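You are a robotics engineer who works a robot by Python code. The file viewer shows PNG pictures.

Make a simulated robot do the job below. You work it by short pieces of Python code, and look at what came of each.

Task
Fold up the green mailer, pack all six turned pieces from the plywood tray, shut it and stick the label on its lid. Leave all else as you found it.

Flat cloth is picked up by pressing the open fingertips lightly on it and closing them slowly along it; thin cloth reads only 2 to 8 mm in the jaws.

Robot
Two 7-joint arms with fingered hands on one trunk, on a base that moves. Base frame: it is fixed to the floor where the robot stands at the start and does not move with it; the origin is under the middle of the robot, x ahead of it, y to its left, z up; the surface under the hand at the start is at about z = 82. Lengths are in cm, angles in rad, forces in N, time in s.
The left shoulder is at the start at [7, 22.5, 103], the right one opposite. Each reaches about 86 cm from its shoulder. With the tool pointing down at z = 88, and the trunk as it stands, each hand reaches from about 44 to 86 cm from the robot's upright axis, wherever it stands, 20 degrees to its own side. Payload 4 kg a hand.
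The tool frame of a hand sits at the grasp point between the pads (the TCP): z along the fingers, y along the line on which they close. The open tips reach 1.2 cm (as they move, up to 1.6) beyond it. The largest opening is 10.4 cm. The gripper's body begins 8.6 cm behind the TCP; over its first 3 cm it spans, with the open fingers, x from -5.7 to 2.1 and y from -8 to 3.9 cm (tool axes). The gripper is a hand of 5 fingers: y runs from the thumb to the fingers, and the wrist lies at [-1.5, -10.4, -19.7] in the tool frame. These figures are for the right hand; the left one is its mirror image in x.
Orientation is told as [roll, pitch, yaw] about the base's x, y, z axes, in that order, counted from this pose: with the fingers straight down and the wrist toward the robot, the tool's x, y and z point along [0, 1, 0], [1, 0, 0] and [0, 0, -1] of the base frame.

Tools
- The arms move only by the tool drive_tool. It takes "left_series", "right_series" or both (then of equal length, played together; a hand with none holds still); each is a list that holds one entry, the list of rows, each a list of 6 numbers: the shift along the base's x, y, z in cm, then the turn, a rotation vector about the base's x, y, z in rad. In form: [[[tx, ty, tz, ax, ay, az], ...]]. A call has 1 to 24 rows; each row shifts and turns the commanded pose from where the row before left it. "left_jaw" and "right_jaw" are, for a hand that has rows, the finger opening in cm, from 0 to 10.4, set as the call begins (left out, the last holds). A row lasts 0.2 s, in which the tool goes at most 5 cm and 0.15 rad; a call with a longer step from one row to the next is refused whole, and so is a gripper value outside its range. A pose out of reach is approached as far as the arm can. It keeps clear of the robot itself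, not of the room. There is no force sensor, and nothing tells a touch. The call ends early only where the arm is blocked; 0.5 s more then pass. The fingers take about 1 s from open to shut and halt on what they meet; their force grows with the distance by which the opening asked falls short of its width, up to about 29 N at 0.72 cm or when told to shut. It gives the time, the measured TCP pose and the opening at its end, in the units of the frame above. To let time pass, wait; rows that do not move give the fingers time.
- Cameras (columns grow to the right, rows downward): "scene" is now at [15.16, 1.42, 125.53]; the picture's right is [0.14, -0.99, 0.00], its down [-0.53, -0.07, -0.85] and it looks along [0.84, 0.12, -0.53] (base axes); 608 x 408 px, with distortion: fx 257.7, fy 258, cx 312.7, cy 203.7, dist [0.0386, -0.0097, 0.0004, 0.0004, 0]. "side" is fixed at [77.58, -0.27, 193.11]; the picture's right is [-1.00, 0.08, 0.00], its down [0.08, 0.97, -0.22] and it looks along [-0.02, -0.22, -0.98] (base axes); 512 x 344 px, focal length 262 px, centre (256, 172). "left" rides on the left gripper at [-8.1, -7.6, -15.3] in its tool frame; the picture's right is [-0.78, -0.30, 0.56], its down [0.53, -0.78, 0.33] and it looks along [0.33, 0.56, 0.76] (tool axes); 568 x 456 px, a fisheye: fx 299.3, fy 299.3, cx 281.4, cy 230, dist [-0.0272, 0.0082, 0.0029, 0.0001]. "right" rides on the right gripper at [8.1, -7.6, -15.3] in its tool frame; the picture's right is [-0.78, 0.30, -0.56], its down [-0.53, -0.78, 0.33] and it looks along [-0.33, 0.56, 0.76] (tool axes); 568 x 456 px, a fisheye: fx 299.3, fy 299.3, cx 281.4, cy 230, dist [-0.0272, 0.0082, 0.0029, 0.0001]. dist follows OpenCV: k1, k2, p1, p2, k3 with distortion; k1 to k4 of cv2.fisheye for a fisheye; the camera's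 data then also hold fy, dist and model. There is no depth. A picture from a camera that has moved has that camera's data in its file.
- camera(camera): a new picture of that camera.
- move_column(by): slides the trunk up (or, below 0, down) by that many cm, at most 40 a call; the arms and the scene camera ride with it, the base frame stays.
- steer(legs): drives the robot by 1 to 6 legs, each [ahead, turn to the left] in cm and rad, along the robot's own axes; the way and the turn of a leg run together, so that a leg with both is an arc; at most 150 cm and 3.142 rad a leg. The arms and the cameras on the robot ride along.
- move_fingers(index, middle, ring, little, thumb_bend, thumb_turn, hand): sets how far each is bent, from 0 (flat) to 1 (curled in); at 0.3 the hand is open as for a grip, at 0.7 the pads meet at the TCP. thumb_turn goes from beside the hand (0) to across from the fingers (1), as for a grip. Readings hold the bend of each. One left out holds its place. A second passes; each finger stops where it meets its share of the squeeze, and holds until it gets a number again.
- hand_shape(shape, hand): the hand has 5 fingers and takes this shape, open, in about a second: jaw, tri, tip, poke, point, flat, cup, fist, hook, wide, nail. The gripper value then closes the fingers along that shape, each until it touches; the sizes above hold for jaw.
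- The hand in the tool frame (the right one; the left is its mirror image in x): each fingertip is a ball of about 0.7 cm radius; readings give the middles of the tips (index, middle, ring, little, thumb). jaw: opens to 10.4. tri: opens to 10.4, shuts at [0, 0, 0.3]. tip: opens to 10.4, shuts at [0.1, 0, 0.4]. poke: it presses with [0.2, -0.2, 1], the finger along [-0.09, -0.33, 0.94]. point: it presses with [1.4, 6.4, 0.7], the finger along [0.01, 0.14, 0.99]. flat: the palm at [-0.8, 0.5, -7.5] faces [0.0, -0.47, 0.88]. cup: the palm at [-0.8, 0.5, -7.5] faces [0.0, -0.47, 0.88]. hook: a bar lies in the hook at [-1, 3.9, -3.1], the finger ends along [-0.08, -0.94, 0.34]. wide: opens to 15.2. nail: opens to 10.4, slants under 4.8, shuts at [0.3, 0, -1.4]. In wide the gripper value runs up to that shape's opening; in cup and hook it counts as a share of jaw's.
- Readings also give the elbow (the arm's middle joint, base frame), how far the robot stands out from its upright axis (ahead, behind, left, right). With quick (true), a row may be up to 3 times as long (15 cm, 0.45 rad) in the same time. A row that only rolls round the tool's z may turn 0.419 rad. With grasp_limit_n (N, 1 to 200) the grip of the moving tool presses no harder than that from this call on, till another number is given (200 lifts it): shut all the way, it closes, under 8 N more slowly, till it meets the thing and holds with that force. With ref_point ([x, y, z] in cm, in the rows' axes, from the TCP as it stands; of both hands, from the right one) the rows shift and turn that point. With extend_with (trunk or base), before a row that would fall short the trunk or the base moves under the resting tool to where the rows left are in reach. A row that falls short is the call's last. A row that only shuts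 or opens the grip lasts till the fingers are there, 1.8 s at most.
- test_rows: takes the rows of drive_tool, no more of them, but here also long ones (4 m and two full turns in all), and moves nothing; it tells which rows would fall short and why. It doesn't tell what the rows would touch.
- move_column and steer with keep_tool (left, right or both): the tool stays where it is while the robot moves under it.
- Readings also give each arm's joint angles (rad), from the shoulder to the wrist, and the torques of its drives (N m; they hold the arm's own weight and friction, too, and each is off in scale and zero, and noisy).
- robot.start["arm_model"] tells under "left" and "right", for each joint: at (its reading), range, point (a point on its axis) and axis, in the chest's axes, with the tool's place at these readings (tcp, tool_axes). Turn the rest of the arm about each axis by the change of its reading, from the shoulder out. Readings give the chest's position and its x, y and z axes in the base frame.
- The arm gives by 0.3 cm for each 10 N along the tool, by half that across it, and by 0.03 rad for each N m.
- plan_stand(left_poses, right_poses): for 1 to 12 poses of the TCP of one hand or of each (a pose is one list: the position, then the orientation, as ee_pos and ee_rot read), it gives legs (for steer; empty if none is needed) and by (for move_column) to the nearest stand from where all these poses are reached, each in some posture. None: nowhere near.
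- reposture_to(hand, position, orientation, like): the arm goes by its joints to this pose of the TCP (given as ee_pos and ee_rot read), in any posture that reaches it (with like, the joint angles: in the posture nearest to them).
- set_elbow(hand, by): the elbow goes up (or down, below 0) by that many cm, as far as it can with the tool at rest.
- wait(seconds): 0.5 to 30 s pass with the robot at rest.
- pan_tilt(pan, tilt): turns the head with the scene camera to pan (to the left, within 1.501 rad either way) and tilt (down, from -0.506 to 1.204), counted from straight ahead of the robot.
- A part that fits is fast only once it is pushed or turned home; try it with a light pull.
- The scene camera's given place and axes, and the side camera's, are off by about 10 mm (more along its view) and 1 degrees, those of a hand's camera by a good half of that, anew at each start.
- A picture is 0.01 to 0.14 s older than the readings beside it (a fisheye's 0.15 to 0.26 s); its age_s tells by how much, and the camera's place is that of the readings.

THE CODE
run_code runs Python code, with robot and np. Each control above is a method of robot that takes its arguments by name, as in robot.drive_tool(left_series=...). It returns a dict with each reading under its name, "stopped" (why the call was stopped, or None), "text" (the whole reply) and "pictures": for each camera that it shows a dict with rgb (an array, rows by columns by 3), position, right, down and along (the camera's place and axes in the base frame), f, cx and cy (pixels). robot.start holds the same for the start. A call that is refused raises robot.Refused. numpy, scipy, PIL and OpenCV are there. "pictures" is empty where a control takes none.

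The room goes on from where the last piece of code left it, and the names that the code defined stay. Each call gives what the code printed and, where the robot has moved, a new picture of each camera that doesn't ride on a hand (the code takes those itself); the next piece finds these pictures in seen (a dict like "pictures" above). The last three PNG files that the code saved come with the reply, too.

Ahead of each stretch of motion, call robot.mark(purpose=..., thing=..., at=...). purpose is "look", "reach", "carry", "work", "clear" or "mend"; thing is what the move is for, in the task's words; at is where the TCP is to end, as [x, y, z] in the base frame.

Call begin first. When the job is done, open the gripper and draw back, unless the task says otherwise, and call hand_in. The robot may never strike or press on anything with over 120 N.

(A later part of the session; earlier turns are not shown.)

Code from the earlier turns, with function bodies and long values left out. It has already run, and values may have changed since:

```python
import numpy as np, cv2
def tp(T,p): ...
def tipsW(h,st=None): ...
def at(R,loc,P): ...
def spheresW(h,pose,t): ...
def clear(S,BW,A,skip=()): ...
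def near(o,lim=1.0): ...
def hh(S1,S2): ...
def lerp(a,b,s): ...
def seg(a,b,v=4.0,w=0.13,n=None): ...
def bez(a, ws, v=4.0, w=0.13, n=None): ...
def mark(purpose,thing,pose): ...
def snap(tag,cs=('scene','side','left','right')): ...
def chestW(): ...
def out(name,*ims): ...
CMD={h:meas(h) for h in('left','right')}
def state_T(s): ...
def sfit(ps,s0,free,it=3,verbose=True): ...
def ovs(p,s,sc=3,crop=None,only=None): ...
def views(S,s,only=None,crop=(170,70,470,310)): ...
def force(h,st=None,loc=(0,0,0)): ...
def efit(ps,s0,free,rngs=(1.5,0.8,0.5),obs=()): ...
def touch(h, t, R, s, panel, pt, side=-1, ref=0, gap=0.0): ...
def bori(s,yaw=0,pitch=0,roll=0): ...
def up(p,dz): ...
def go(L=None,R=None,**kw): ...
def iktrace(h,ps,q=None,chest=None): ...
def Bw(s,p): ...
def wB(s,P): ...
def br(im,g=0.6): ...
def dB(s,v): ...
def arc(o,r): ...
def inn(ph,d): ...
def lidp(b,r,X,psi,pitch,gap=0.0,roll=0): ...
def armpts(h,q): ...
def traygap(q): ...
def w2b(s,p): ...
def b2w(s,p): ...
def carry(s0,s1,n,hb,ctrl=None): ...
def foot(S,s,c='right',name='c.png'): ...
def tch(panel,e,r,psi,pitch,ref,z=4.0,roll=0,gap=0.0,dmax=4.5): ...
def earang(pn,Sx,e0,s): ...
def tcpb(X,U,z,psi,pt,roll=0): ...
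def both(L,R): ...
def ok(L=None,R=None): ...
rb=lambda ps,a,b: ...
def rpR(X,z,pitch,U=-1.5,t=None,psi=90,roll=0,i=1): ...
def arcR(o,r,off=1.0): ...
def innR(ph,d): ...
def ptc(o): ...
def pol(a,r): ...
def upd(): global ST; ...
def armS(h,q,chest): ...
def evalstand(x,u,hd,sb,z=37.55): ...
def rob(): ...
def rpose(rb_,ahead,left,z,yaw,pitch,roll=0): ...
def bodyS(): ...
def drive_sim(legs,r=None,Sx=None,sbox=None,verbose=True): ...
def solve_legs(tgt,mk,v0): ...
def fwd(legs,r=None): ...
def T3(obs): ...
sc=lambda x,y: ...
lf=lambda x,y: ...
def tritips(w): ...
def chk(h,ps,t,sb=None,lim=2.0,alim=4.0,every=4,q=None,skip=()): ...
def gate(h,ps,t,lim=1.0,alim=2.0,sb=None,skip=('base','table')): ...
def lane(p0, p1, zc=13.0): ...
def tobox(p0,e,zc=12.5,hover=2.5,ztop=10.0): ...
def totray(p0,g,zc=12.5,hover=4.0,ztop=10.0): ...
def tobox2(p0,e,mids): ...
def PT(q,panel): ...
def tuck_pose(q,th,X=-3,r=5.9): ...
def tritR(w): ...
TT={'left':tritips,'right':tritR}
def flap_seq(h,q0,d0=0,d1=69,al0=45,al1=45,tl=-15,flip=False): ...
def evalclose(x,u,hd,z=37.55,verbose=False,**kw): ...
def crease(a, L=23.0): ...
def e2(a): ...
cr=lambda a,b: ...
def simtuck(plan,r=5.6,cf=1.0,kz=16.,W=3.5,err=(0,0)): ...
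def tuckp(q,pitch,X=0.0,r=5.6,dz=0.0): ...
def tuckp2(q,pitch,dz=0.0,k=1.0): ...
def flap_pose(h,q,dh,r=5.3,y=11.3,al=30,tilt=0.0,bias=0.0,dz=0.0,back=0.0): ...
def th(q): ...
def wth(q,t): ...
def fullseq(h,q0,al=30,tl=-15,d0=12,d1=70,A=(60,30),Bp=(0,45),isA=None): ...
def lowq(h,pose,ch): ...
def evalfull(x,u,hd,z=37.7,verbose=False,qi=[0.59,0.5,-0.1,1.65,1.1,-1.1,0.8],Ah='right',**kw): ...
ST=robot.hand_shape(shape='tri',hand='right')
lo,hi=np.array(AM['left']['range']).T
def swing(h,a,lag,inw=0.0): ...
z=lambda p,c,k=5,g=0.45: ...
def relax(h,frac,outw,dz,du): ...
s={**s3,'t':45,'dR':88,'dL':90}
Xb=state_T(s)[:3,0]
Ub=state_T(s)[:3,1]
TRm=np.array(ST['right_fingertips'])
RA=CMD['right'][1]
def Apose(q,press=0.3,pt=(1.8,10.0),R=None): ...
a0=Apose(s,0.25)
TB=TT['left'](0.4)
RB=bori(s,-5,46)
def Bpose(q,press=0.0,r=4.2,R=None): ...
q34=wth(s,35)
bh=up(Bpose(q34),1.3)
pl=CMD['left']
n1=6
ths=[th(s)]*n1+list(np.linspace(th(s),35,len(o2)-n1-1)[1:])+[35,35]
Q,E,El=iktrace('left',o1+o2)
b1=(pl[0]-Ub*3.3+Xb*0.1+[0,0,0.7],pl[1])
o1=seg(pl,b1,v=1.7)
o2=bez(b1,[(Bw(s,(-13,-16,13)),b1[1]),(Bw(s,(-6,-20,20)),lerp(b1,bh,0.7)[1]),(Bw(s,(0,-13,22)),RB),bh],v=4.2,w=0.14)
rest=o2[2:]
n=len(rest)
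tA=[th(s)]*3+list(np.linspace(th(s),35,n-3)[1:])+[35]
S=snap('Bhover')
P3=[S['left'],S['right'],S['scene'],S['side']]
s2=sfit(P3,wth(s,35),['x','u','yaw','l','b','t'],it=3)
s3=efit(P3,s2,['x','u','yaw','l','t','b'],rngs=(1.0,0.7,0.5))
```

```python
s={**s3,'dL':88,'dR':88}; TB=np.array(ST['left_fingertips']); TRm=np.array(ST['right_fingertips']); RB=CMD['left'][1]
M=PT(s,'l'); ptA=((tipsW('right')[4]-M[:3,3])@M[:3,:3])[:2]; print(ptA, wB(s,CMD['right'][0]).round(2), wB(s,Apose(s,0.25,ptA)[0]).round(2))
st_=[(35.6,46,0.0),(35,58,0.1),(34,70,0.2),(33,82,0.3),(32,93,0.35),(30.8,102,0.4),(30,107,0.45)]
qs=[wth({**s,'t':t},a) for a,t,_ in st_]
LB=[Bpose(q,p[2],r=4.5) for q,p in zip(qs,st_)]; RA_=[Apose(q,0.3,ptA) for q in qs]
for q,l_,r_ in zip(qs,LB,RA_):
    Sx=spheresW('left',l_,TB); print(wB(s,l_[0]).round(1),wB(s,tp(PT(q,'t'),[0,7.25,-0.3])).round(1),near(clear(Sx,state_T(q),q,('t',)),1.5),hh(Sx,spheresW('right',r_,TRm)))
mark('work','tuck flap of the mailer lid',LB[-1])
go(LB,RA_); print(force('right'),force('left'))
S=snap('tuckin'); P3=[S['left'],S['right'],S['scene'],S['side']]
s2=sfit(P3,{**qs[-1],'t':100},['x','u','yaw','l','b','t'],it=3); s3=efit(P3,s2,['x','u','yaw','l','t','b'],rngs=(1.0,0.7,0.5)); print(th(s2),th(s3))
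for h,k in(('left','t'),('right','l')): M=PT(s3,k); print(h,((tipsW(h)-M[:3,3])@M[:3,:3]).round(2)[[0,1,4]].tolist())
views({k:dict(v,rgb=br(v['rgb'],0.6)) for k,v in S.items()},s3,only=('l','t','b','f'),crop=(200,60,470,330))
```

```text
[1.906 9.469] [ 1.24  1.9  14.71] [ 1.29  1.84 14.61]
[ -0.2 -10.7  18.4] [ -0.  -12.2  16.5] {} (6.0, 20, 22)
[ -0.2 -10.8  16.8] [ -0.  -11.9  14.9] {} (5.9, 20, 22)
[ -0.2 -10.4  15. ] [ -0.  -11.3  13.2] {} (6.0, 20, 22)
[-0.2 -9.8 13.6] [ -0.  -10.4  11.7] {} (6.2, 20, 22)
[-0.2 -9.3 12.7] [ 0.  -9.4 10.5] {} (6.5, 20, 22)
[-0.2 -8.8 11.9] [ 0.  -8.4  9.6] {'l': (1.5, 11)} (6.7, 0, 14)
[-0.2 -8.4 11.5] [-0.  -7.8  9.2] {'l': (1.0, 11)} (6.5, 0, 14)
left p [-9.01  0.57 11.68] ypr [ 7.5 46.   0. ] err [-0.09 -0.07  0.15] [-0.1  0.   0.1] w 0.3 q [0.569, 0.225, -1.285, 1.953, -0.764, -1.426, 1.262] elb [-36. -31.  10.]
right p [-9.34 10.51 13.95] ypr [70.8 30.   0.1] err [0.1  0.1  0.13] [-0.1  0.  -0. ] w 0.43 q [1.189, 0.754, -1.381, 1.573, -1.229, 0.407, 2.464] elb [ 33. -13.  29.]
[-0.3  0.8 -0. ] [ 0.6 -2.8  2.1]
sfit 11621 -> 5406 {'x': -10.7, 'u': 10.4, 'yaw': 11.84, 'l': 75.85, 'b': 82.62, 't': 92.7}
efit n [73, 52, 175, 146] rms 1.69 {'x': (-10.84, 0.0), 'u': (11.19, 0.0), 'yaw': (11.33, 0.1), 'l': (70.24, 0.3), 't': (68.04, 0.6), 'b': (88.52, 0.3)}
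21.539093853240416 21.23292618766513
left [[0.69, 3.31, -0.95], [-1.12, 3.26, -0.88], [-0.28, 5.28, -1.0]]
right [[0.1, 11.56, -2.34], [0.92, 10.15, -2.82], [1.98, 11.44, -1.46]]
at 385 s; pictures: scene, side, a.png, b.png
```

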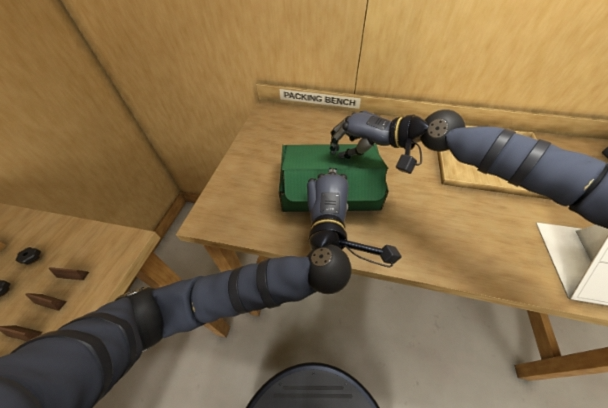

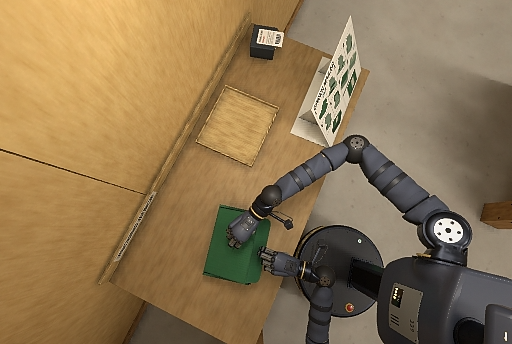

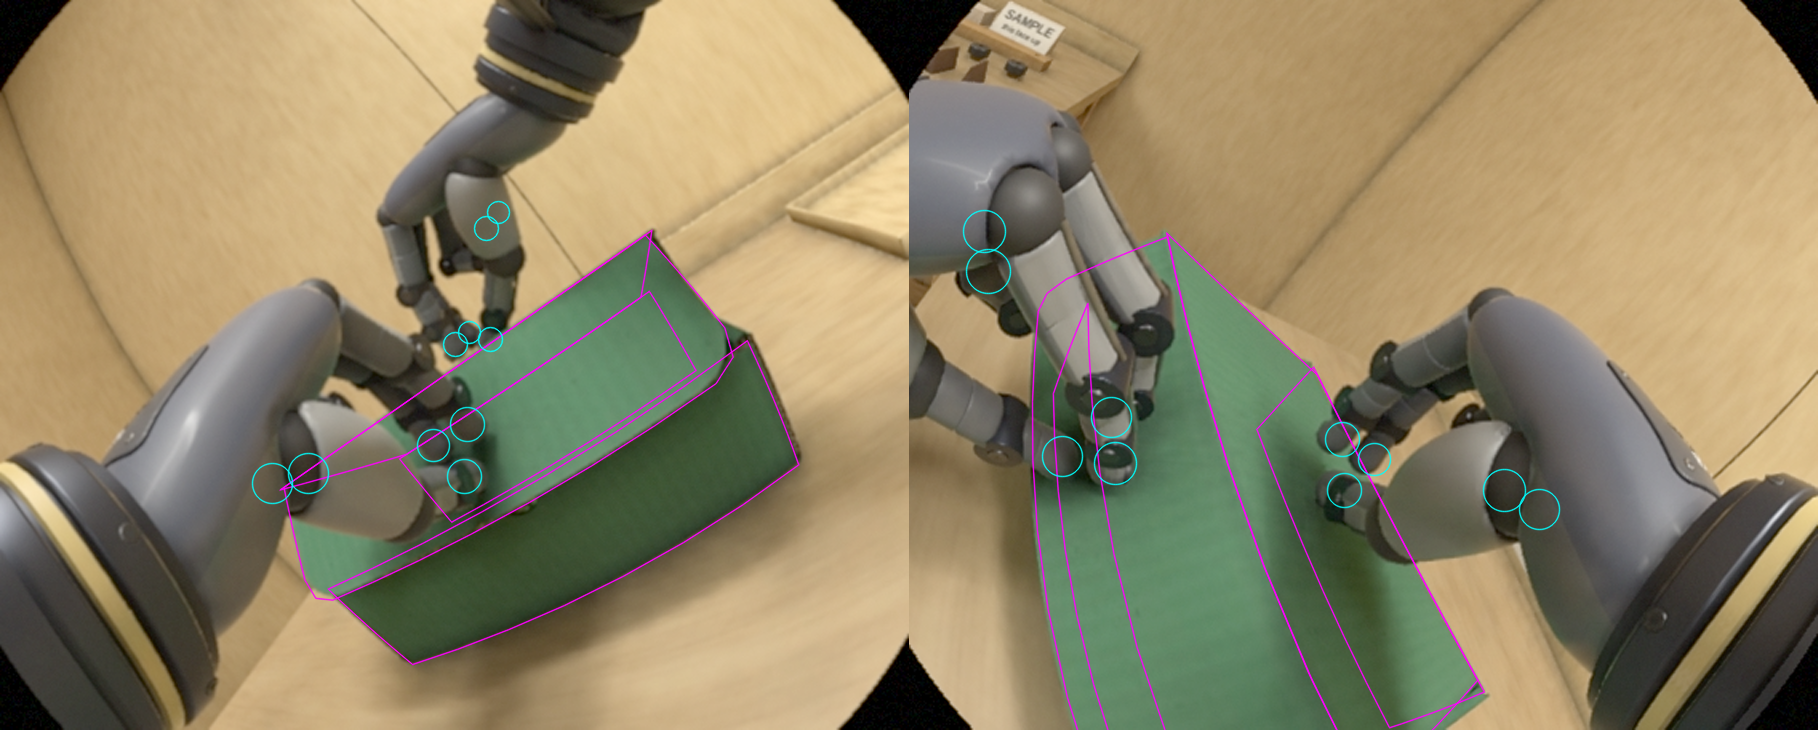

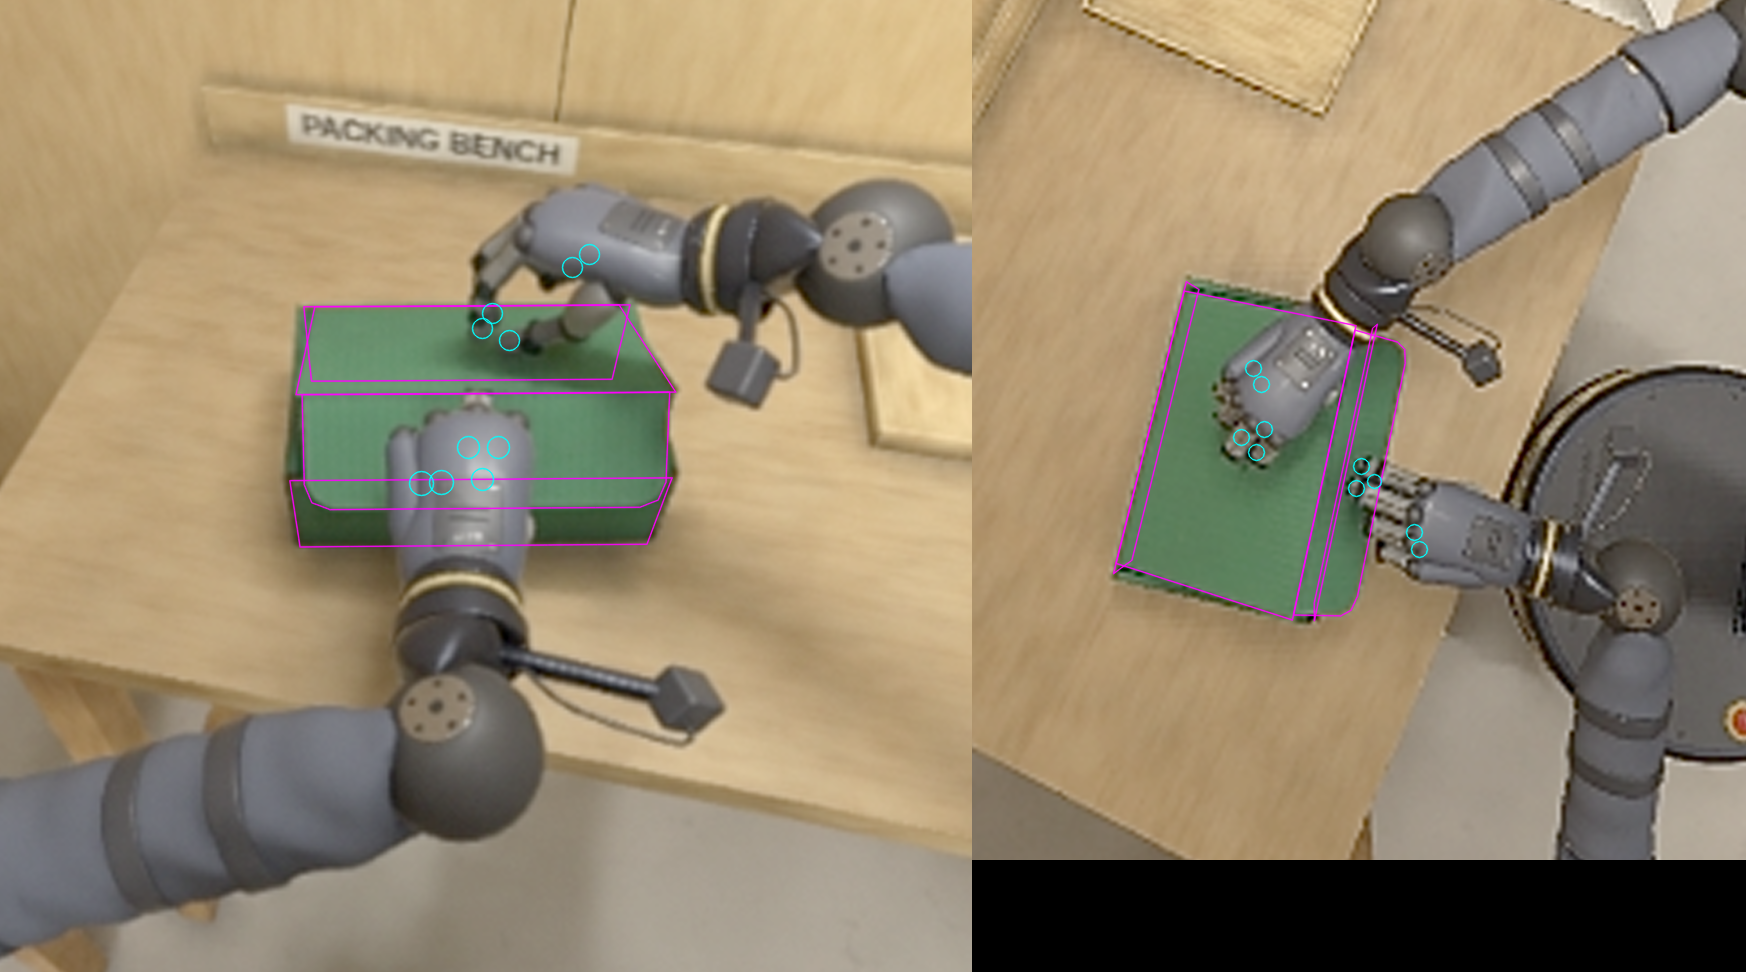

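```python
s={**s3}; Xb=state_T(s)[:3,0]; Ub=state_T(s)[:3,1]; TRm=np.array(ST['right_fingertips']); TB=np.array(ST['left_fingertips'])
def backstop(q,R,zc,x=1.0):
    for u in np.arange(13,8,-0.05):
        p=at(R,TRm[4],Bw(q,(x,u,zc))); c=clear(spheresW('right',p,TRm),state_T(q),q)
        if min(c['b'][0],c['l'][0])<=0: break
    return p,u,near(c,1.0)
for yw,pt in((55,15),(65,15),(60,22)):
    for zc in(7.4,6.6):
        p,u,c=backstop(wth(s,30),bori(s,yw,pt),zc); Q,E,El=iktrace('right',seg(CMD['right'],p)); print(yw,pt,zc,round(u,2),c,Q[-1].round(2),E[-1].round(2))
print(wB(s,tp(PT(s,'t'),[0,7.25,-0.3])).round(2),wB(s,tp(PT(s,'t'),[0,7.25,0])).round(2),wB(s,tipsW('left'))[[0,1,4]].round(2))
out('a.png',z(S['left'],(170,130,520,430),3,0.6),z(S['right'],(0,120,300,456),2.7,0.6))
```

```text
55 15 7.4 10.25 {'b': (-0.0, 14), 'l': (-0.0, 14)} [ 1.28  0.3  -1.4   0.78 -1.19  0.69  2.3 ] 0.0
55 15 6.6 10.95 {'b': (-0.0, 14), 'l': (-0.0, 14)} [ 1.27  0.25 -1.38  0.69 -1.16  0.71  2.23] 0.0
65 15 7.4 10.1 {'b': (-0.0, 14), 'l': (-0.0, 14)} [ 1.28  0.19 -1.3   0.54 -1.08  0.91  1.97] 0.0
65 15 6.6 10.7 {'b': (-0.0, 14), 'l': (-0.0, 14)} [ 1.29  0.13 -1.28  0.4  -1.06  0.95  1.89] 0.0
60 22 7.4 10.5 {'l': (-0.0, 14), 'b': (0.1, 14)} [ 1.21  0.28 -1.24  0.7  -1.06  0.76  2.01] 0.0
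60 22 6.6 11.0 {'b': (-0.0, 14), 'l': (0.0, 14)} [ 1.21  0.25 -1.22  0.62 -1.05  0.78  1.95] 0.0
[  0.   -12.09   8.77] [ -0.   -11.87   8.56] [[  0.69  -9.87  12.08]
 [ -1.12  -9.78  12.08]
 [ -0.28 -11.25  10.68]]
at 385 s; pictures: a.png
```

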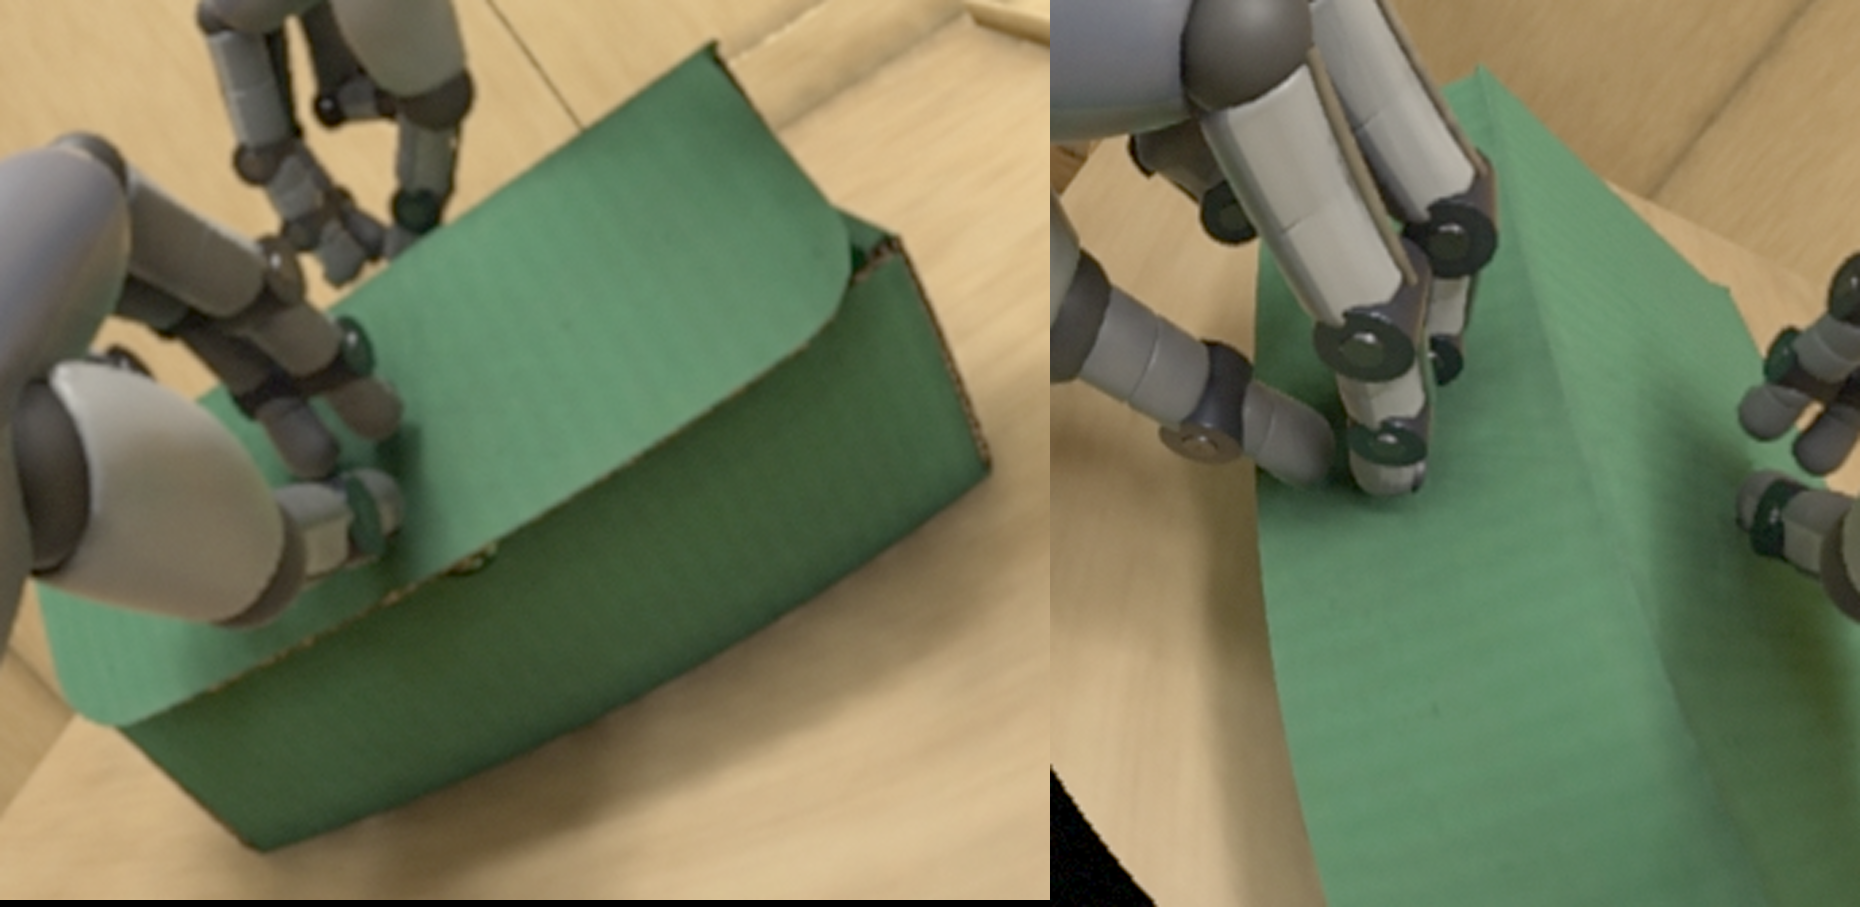

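```python
RS=bori(s,55,16); ps_,u_,c=backstop(s,RS,7.0,x=0.3); print(u_,c)
pa=CMD['right']; mvA=bez(pa,[(pa[0]+Ub*6+[0,0,0.5],lerp(pa,ps_,0.5)[1]),(ps_[0]+Ub*1.6+[0,0,4.0],RS),(ps_[0]+Ub*0.7,RS)],v=3.2,w=0.12)+[(ps_[0]-Ub*0.15,RS)]
chk('right',mvA,TRm,lim=1.0,every=9)
mark('reach','back wall of the mailer',mvA[-1])
go(None,mvA,quiet=True); print(force('right'),force('left'))
def Bpose2(q,pitch,r,press):
    R=bori(s,-4.3,pitch); M=PT(q,'t'); n=-M[:3,2]; P=tp(M,[0.69,r,-0.95+press]); return at(R,TB[0],P)
print(wB(s,CMD['left'][0]).round(2),wB(s,Bpose2(s,46,3.3,0.15)[0]).round(2))
st_=[(23,74,48,3.27,0.3),(25.5,81,51,3.22,0.45),(27.5,88,54,3.17,0.6),(29,95,57,3.12,0.75)]
qs=[wth({**s,'t':t},a) for a,t,*_ in st_]; LB=[Bpose2(q,*p[2:]) for q,p in zip(qs,st_)]; print([wB(s,p[0]).round(2).tolist() for p in LB])
mark('work','tuck flap of the mailer lid',LB[-1])
go(LB,None); print(force('right'),force('left'))
S=snap('tuckin2'); P3=[S['left'],S['right'],S['scene'],S['side']]
s2=sfit(P3,{**qs[-1],'t':92},['x','u','yaw','l','b','t'],it=3); s3=efit(P3,s2,['x','u','yaw','l','t','b'],rngs=(1.0,0.7,0.5)); print(th(s2),th(s3))
for h,k in(('left','t'),('right','b')): M=PT(s3,k); print(h,((tipsW(h)-M[:3,3])@M[:3,:3]).round(2)[[0,1,4]].tolist())
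views({k:dict(v,rgb=br(v['rgb'],0.6)) for k,v in S.items()},s3,only=('l','t','b','f'),crop=(200,60,470,330))
```

```text
10.749999999999968 {'l': (-0.0, 14), 'b': (0.0, 14)}
  0 [-10.1  13.   13.8] [ 1.24  0.68 -1.4   1.45 -1.24  0.47  2.49] e 0.0 elb [ 31. -12.  29.] mg 0.52  
  5 [-13.6  22.8   7.5] [ 1.27  0.23 -1.36  0.65 -1.15  0.71  2.21] e 0.0 elb [17. -8. 29.] mg 0.62 {'b': (0.6, 14), 'l': (0.6, 14)} 
  6 [-13.4  22.    7.5] [ 1.27  0.27 -1.39  0.74 -1.17  0.68  2.27] e 0.0 elb [18. -8. 29.] mg 0.67 {'l': (-0.1, 14), 'b': (-0.1, 14)} 
[-1.6  2.4 -1.2] [ 0.4 -2.2  1.4]
[ -0.19 -10.73  11.53] [ -0.3  -10.65  11.59]
[[-0.3, -10.16, 11.76], [-0.3, -9.51, 12.14], [-0.3, -8.85, 12.4], [-0.29, -8.2, 12.56]]
left p [-9.31  2.92 12.7 ] ypr [ 6.9 56.8 -0.2] err [ 0.21 -0.18  0.14] [-0.1 -0.2 -0.1] w 0.55 q [0.581, 0.248, -1.316, 1.859, -0.96, -1.325, 1.41] elb [-37. -32.  11.]
right p [-13.43  22.11   7.82] ypr [66.3 16.1 -0.3] err [0.02 0.12 0.32] [ 0.3 -0.  -0. ] w 0.32 q [1.274, 0.271, -1.389, 0.745, -1.173, 0.679, 2.267] elb [18. -9. 29.]
[-0.9  4.9  0.3] [ 1.5 -7.1  1.2]
sfit 7909 -> 3064 {'x': -10.97, 'u': 12.02, 'yaw': 10.82, 'l': 68.86, 'b': 89.5, 't': 78.6}
efit n [69, 47, 182, 115] rms 1.74 {'x': (-11.03, 0.0), 'u': (11.89, 0.0), 'yaw': (11.32, 0.1), 'l': (69.85, 0.3), 't': (77.26, 0.6), 'b': (88.7, 0.3)}
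21.645128516210605 21.45171736086499
left [[0.81, 1.48, -0.8], [-0.93, 1.47, -0.75], [-0.05, 3.28, -0.78]]
right [[-1.61, 7.78, -1.66], [-0.66, 7.75, -3.07], [0.39, 7.41, -1.41]]
at 388 s; pictures: scene, side, a.png, b.png
```

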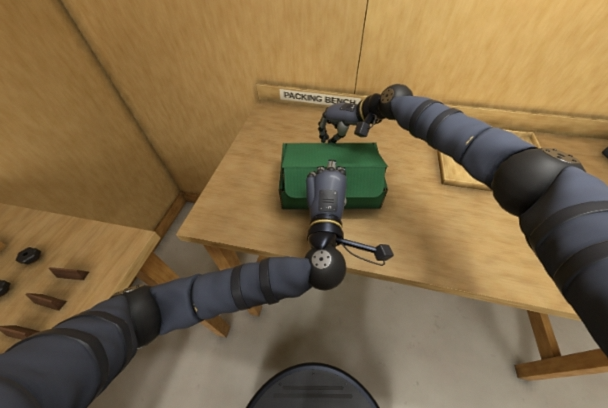

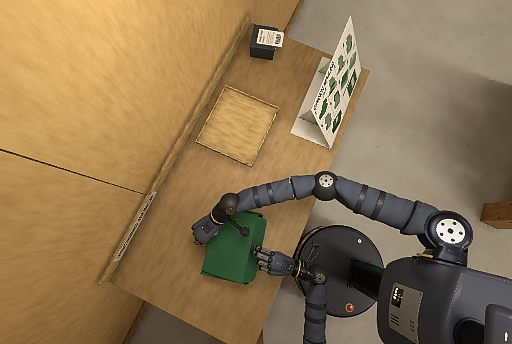

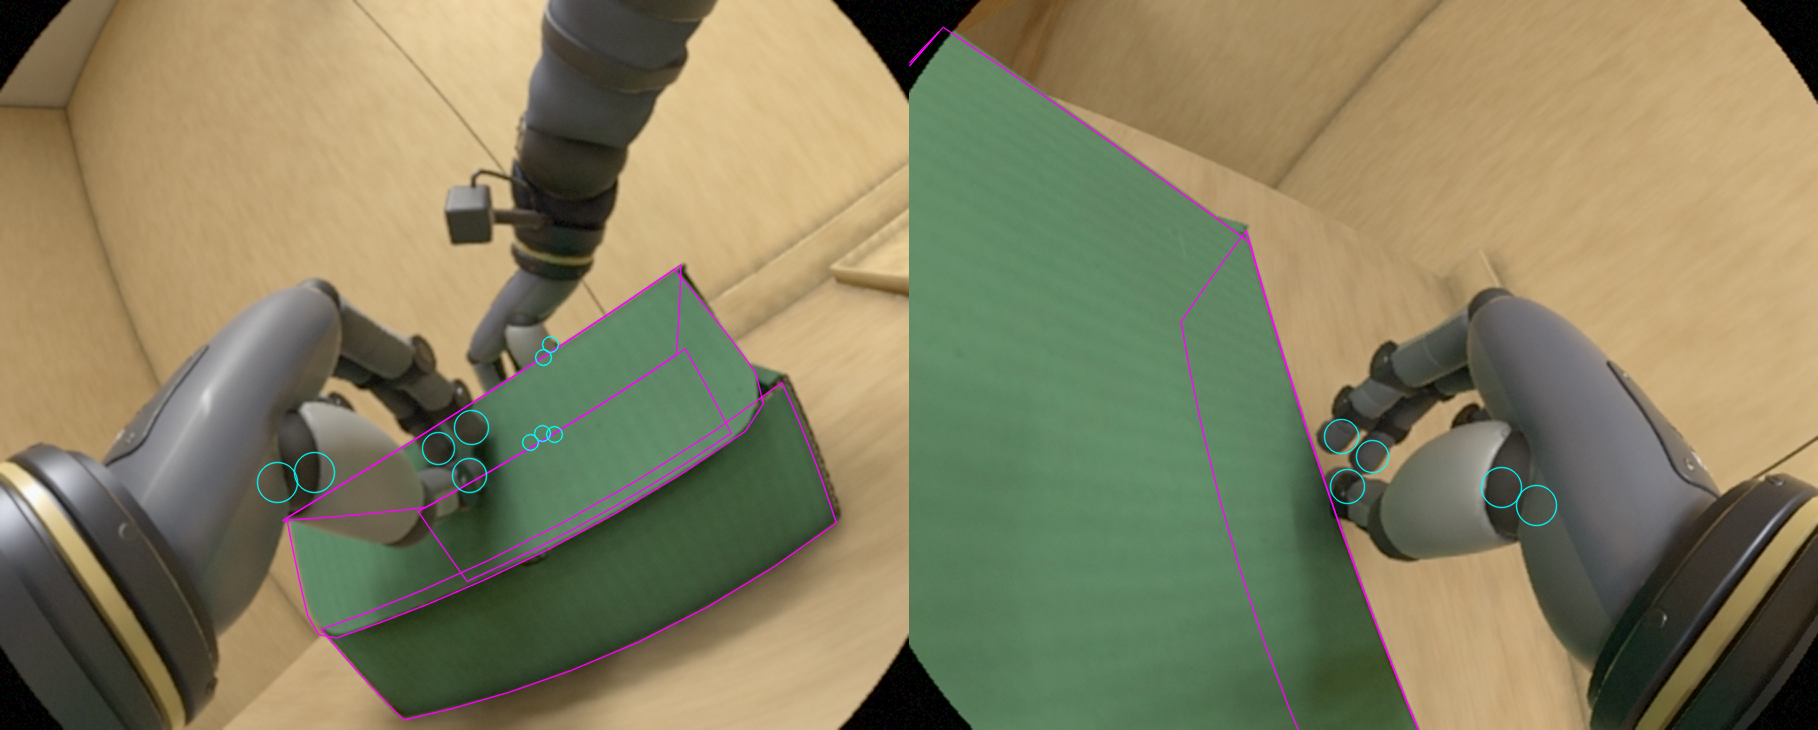

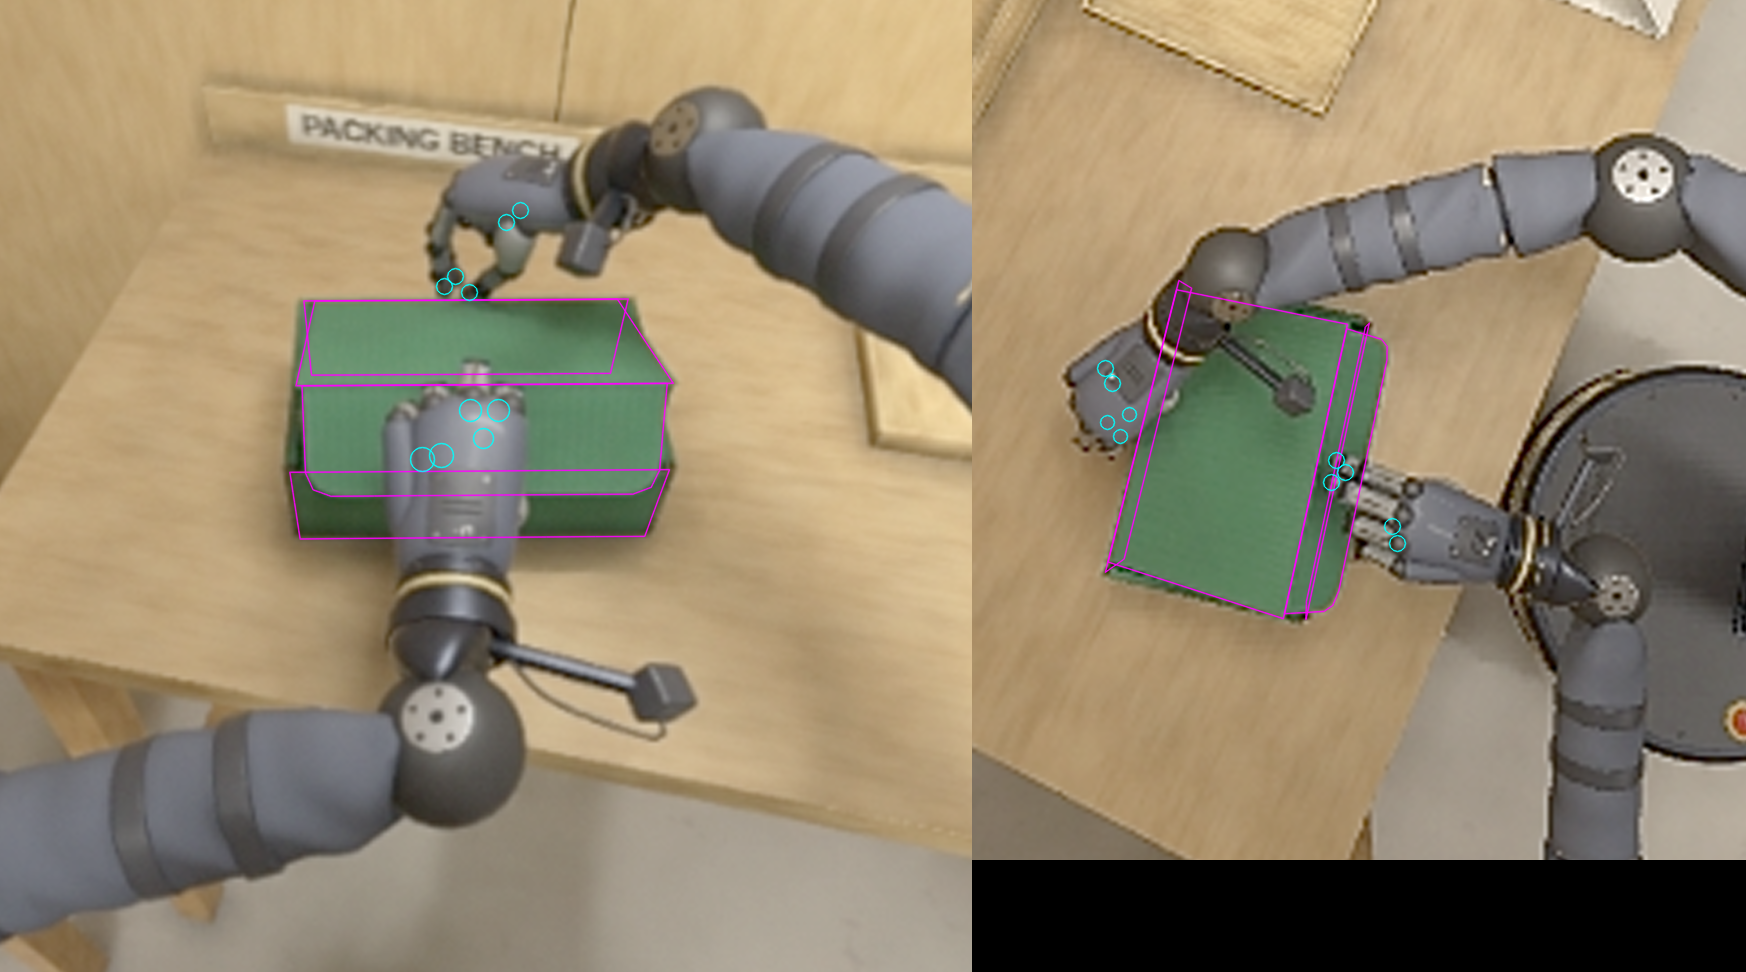

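```python
s={**s3}; print(wB(s,CMD['left'][0]).round(2))
RL=bori(s,-4,60); c1=(Bw(s,(-0.2,-11.3,14.6)),CMD['left'][1]); c2=(Bw(s,(-0.2,-15,15.4)),RL); c3=(Bw(s,(-0.2,-16.0,12.2)),RL)
o1=bez(CMD['left'],[c1,c2],v=1.8); o2=bez(c2,[(Bw(s,(-0.2,-17.2,15)),RL),c3],v=2)
qf={**s,'t':50,'u':s['u']-0.6}
chk('left',o1[-1:]+o2,TT['left'](5),sb=qf,lim=1.5,every=1)
mark('mend','tuck flap of the mailer lid',c3)
go(o1,None,quiet=True); go(o2,None,lj=5.0); print(force('right'),force('left'))
S=snap('tuckfree'); P3=[S['left'],S['right'],S['scene'],S['side']]
s2=sfit(P3,qf,['x','u','yaw','l','b','t'],it=3); s3=efit(P3,s2,['x','u','yaw','l','t','b'],rngs=(1.0,0.7,0.5)); print(th(s2),th(s3))
print(wB(s3,tp(PT(s3,'t'),[0,7.25,0])).round(2),wB(s3,tipsW('left'))[[0,1,4]].round(2).tolist(),wB(s3,tipsW('right'))[[0,1,4]].round(2).tolist())
views({k:dict(v,rgb=br(v['rgb'],0.6)) for k,v in S.items()},s3,only=('l','t','b','f'),crop=(200,60,470,330))
```

```text
[-0.25 -8.92 12.56]
  0 [-8.3 -2.9 15.4] [ 0.53  0.25 -1.39  2.02 -1.08 -1.45  1.32] e 0.0 elb [-36. -33.  10.] mg 0.5  
  1 [-8.1 -4.  14.8] [ 0.5   0.25 -1.41  2.02 -1.11 -1.46  1.33] e 0.0 elb [-36. -34.   9.] mg 0.49  
  2 [-8.  -4.2 13.5] [ 0.49  0.25 -1.42  2.   -1.13 -1.46  1.36] e 0.0 elb [-36. -34.   9.] mg 0.52  
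  3 [-8.1 -3.8 12.2] [ 0.49  0.26 -1.43  1.96 -1.15 -1.44  1.4 ] e 0.0 elb [-36. -34.   9.] mg 0.55  
left p [-8.12 -3.84 12.18] ypr [ 7.6 59.8  0. ] err [-0.03 -0.   -0.02] [-0.2  0.   0.2] w 4.76 q [0.487, 0.255, -1.429, 1.957, -1.143, -1.447, 1.403] elb [-36. -34.   9.]
right p [-13.46  22.02   7.54] ypr [66.2 16.1 -0.2] err [-0.01  0.03  0.04] [ 0.2  0.  -0.1] w 0.49 q [1.272, 0.272, -1.391, 0.749, -1.175, 0.675, 2.271] elb [18. -9. 29.]
[-0.7  1.3 -0.8] [-0.1 -1.6 -0.3]
sfit 9112 -> 3259 {'x': -10.92, 'u': 11.2, 'yaw': 10.31, 'l': 56.79, 'b': 88.3, 't': 58.3}
efit n [92, 46, 198, 125] rms 1.8 {'x': (-11.07, 0.0), 'u': (11.14, 0.0), 'yaw': (11.62, 0.1), 'l': (57.82, 0.4), 't': (44.47, 0.6), 'b': (87.2, 0.3)}
34.91348973513671 34.98819798529724
[  0.   -11.98  16.21] [[0.9, -13.43, 14.74], [-0.84, -13.28, 14.85], [-0.15, -16.59, 9.25]] [[-1.41, 11.09, 7.46], [-0.45, 12.49, 7.39], [0.64, 10.61, 7.01]]
at 390 s; pictures: scene, side, a.png, b.png
```

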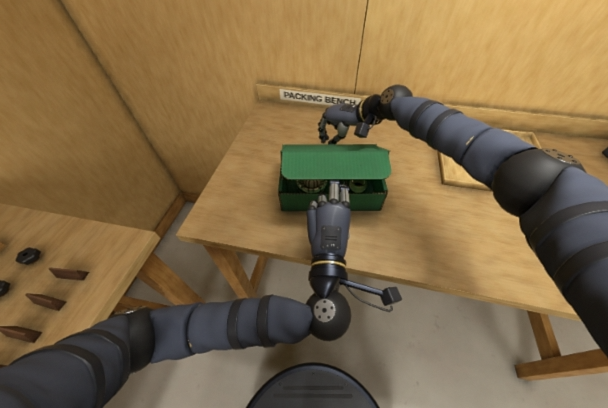

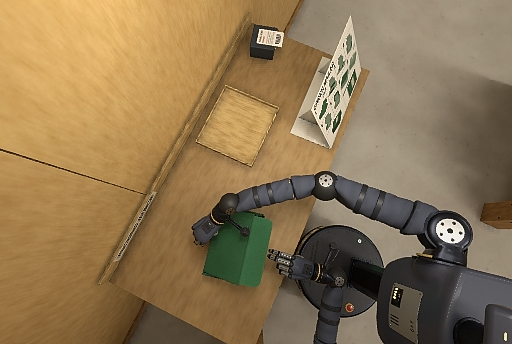

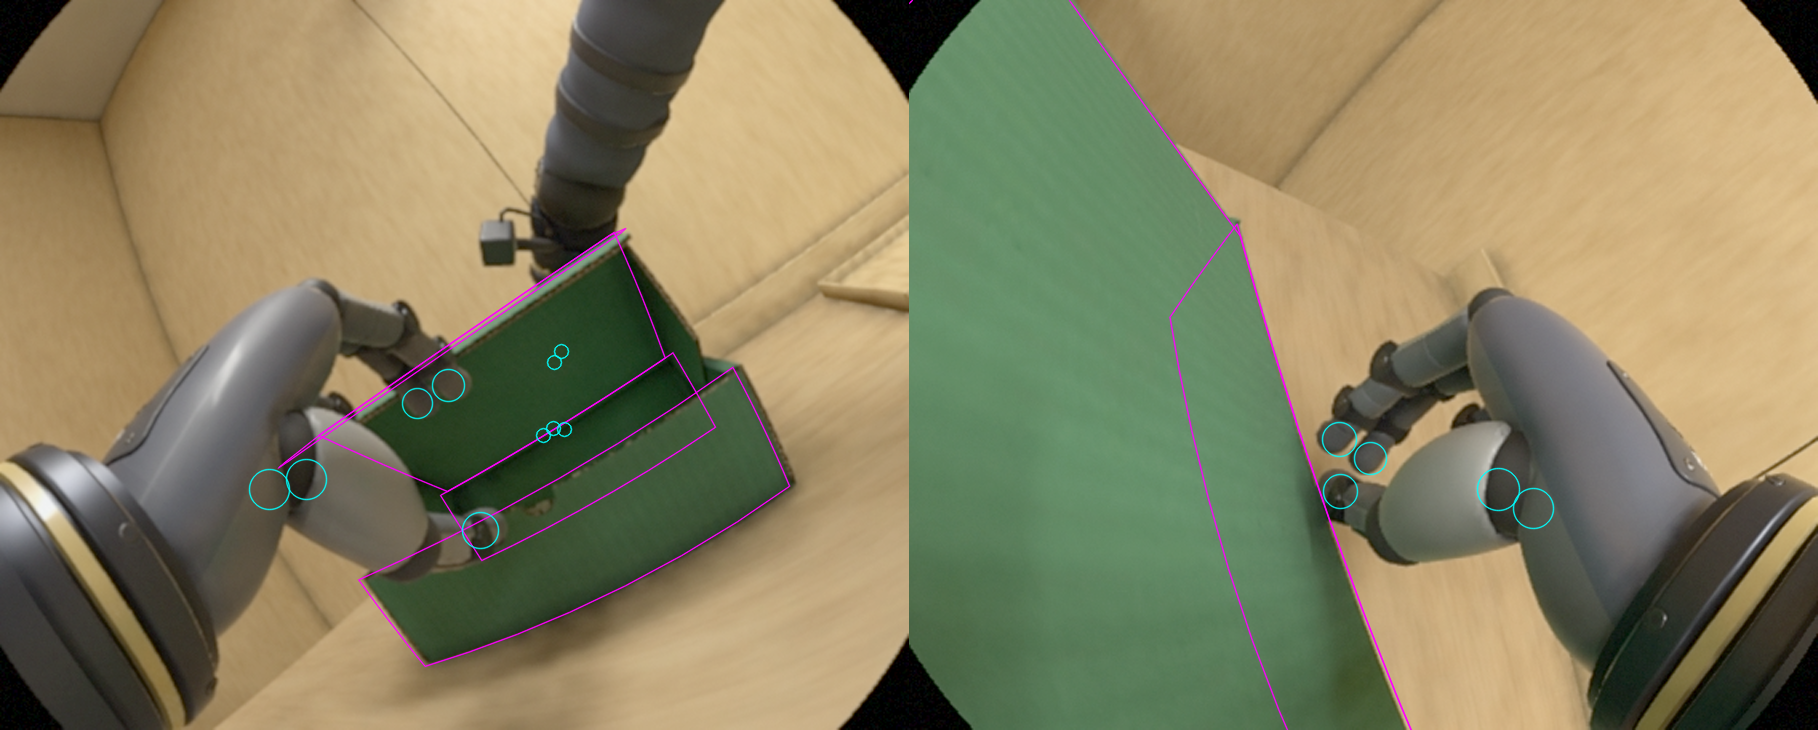

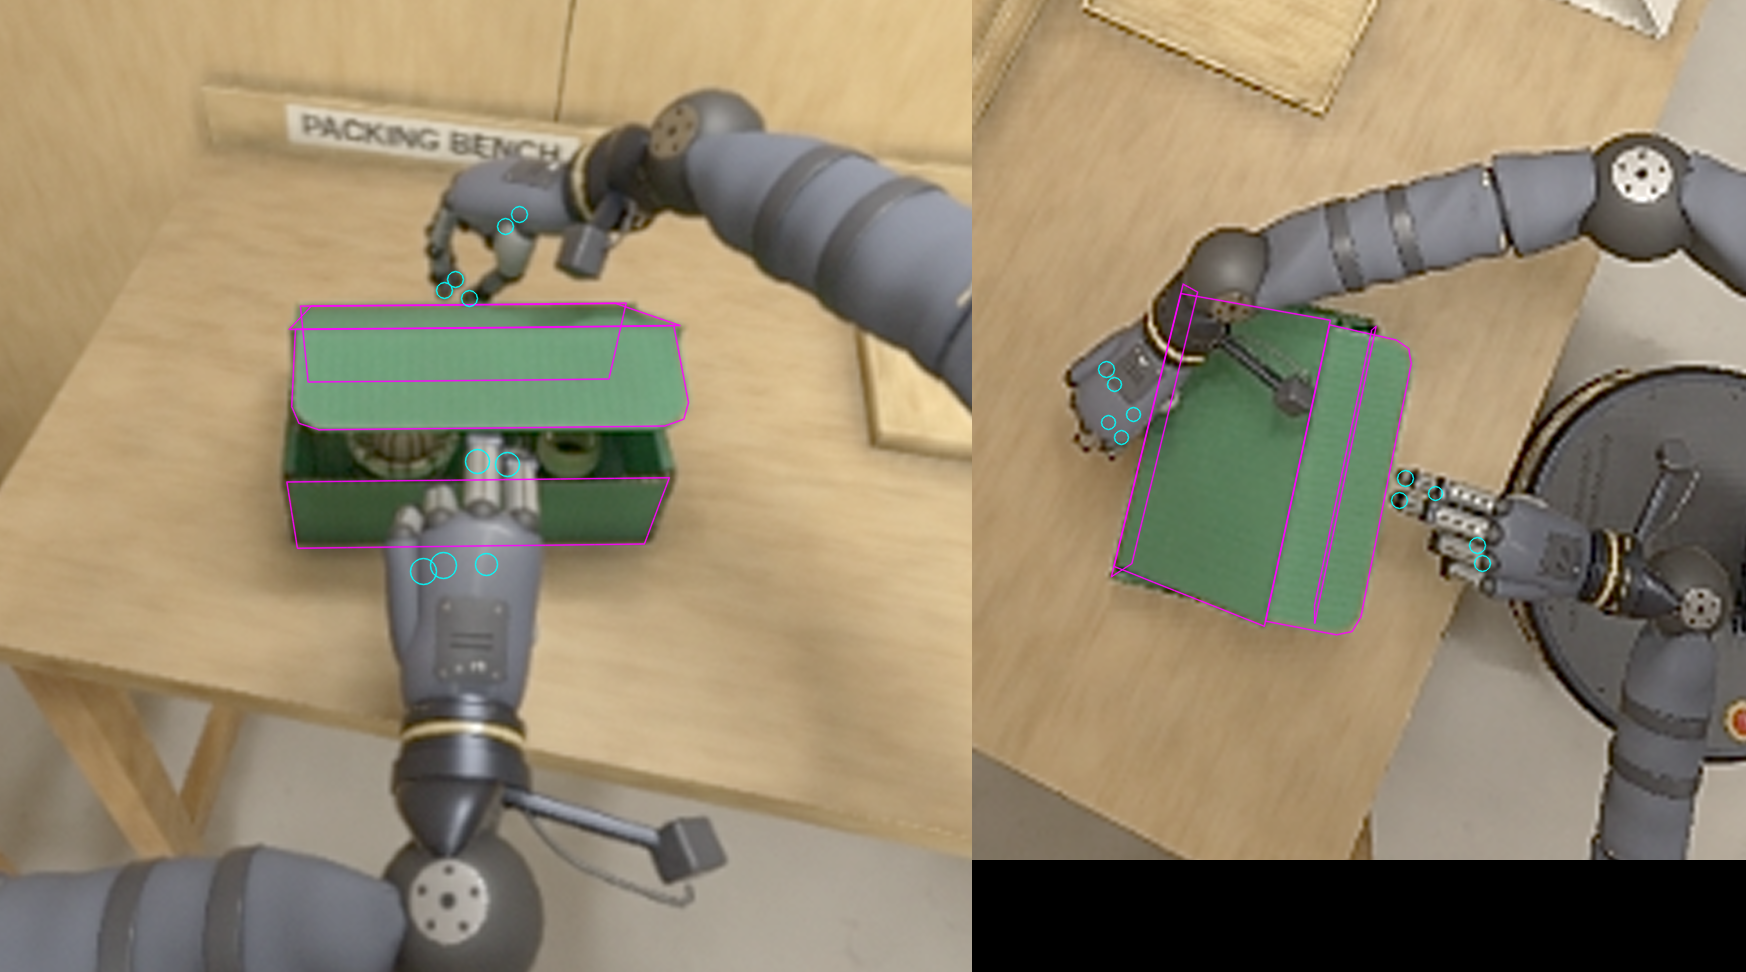

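```python
s={**s3}; Xb=state_T(s)[:3,0]; Ub=state_T(s)[:3,1]; TB=np.array(ST['left_fingertips']); print(TB.round(2).tolist())
def Bthumb(q,pitch,r,press=0.0,x=0.0):
    R=bori(q,-2,pitch); return at(R,TB[4],tp(PT(q,'t'),[x,r,-0.95+press]))
st_=[(35,45,50,5.9,0.0,0),(34.7,56,49,5.75,0.05,0),(34.2,67,47,5.6,0.1,0.1),(33.5,78,45,5.45,0.15,0.25),(32.5,89,42,5.3,0.2,0.5),(31.5,98,38,5.15,0.25,0.75),(30.5,106,34,5.0,0.3,0.9)]
qs=[wth({**s,'t':t},a) for a,t,*_ in st_]; LB=[Bthumb(q,*p[2:5]) for q,p in zip(qs,st_)]; pa=CMD['right']; RA_=[(pa[0]-Ub*p[5],pa[1]) for p in st_]
hv=up(LB[0],1.2); pl=CMD['left']
mvB=bez(pl,[(Bw(s,(-0.2,-18.5,14.5)),pl[1]),(Bw(s,(-0.1,-15.5,23.5)),hv[1]),hv],v=3)
q=chk('left',mvB,TB,lim=1.2,every=2)
Q,E,El=iktrace('left',LB,q)
for q,l_,r_,qq in zip(qs,LB,RA_,Q):
    l0=Bthumb(q,*[st_[qs.index(q)][k] for k in(2,3)]); Sx=spheresW('left',l0,TB); M=PT(q,'l'); print(wB(s,l_[0]).round(1),wB(s,tp(PT(q,'t'),[0,7.25,-0.3])).round(1),((l0[0]+l0[1]@TB[0]-M[:3,3])@M[:3,:3]).round(1),near(clear(Sx,state_T(q),q,('t',)),1.5),hh(Sx,np.vstack([spheresW('right',r_,TRm),armS('right',ST['right_joint angles'],chestW())])),qq.round(2))
```

```text
[[-0.89, 3.17, 0.36], [0.85, 3.28, 0.33], [2.55, -0.71, -5.41], [3.64, -0.76, -6.21], [-0.07, -3.2, 0.33]]
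  0 [-7.9 -5.1 14.8] [ 0.49  0.24 -1.42  2.05 -1.11 -1.49  1.3 ] e 0.0 elb [-36. -34.   9.] mg 0.46  
  2 [-8.2 -3.1 20.1] [ 0.56  0.15 -1.28  2.14 -0.89 -1.56  1.08] e 0.0 elb [-34. -31.  10.] mg 0.38  
  4 [-9.3  2.3 21.2] [ 0.64  0.13 -1.15  2.03 -0.73 -1.5   1.05] e 0.0 elb [-33. -29.  12.] mg 0.48 {'t': (1.1, 4)} 
[-0. -9. 20.] [  0.  -12.   16.4] [ 1.  21.1 -2.8] {} (2.3, 0, 22) [ 0.63  0.14 -1.16  2.01 -0.75 -1.48  1.08]
[-0.  -8.7 18.7] [ -0.  -11.7  15. ] [ 1.  20.1 -2.1] {} (2.0, 0, 22) [ 0.62  0.14 -1.17  1.99 -0.74 -1.46  1.1 ]
[-0.  -8.2 17.5] [  0.  -11.2  13.5] [ 1.  18.9 -1.5] {} (1.8, 0, 22) [ 0.61  0.14 -1.15  1.97 -0.71 -1.45  1.11]
[ 0.  -7.5 16.3] [  0.  -10.5  12.2] [ 1.  17.6 -1.1] {'l': (0.4, 0)} (1.8, 10, 22) [ 0.61  0.14 -1.14  1.94 -0.67 -1.43  1.11]
[ 0.  -6.6 15.2] [-0.  -9.5 10.9] [ 1.  16.2 -0.8] {'l': (-0.2, 0)} (1.5, 10, 22) [ 0.62  0.14 -1.12  1.9  -0.62 -1.42  1.1 ]
[ 0.  -5.8 14.3] [-0.  -8.6 10. ] [ 1.  14.8 -0.7] {'l': (-0.3, 0)} (1.0, 10, 22) [ 0.63  0.12 -1.08  1.87 -0.53 -1.43  1.07]
[ 0.  -5.  13.7] [-0.  -7.6  9.3] [ 1.  13.6 -0.7] {'l': (-0.3, 0)} (0.9, 10, 22) [ 0.65  0.11 -1.05  1.84 -0.45 -1.44  1.04]
at 390 s; pictures: none, as the robot has not moved
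```

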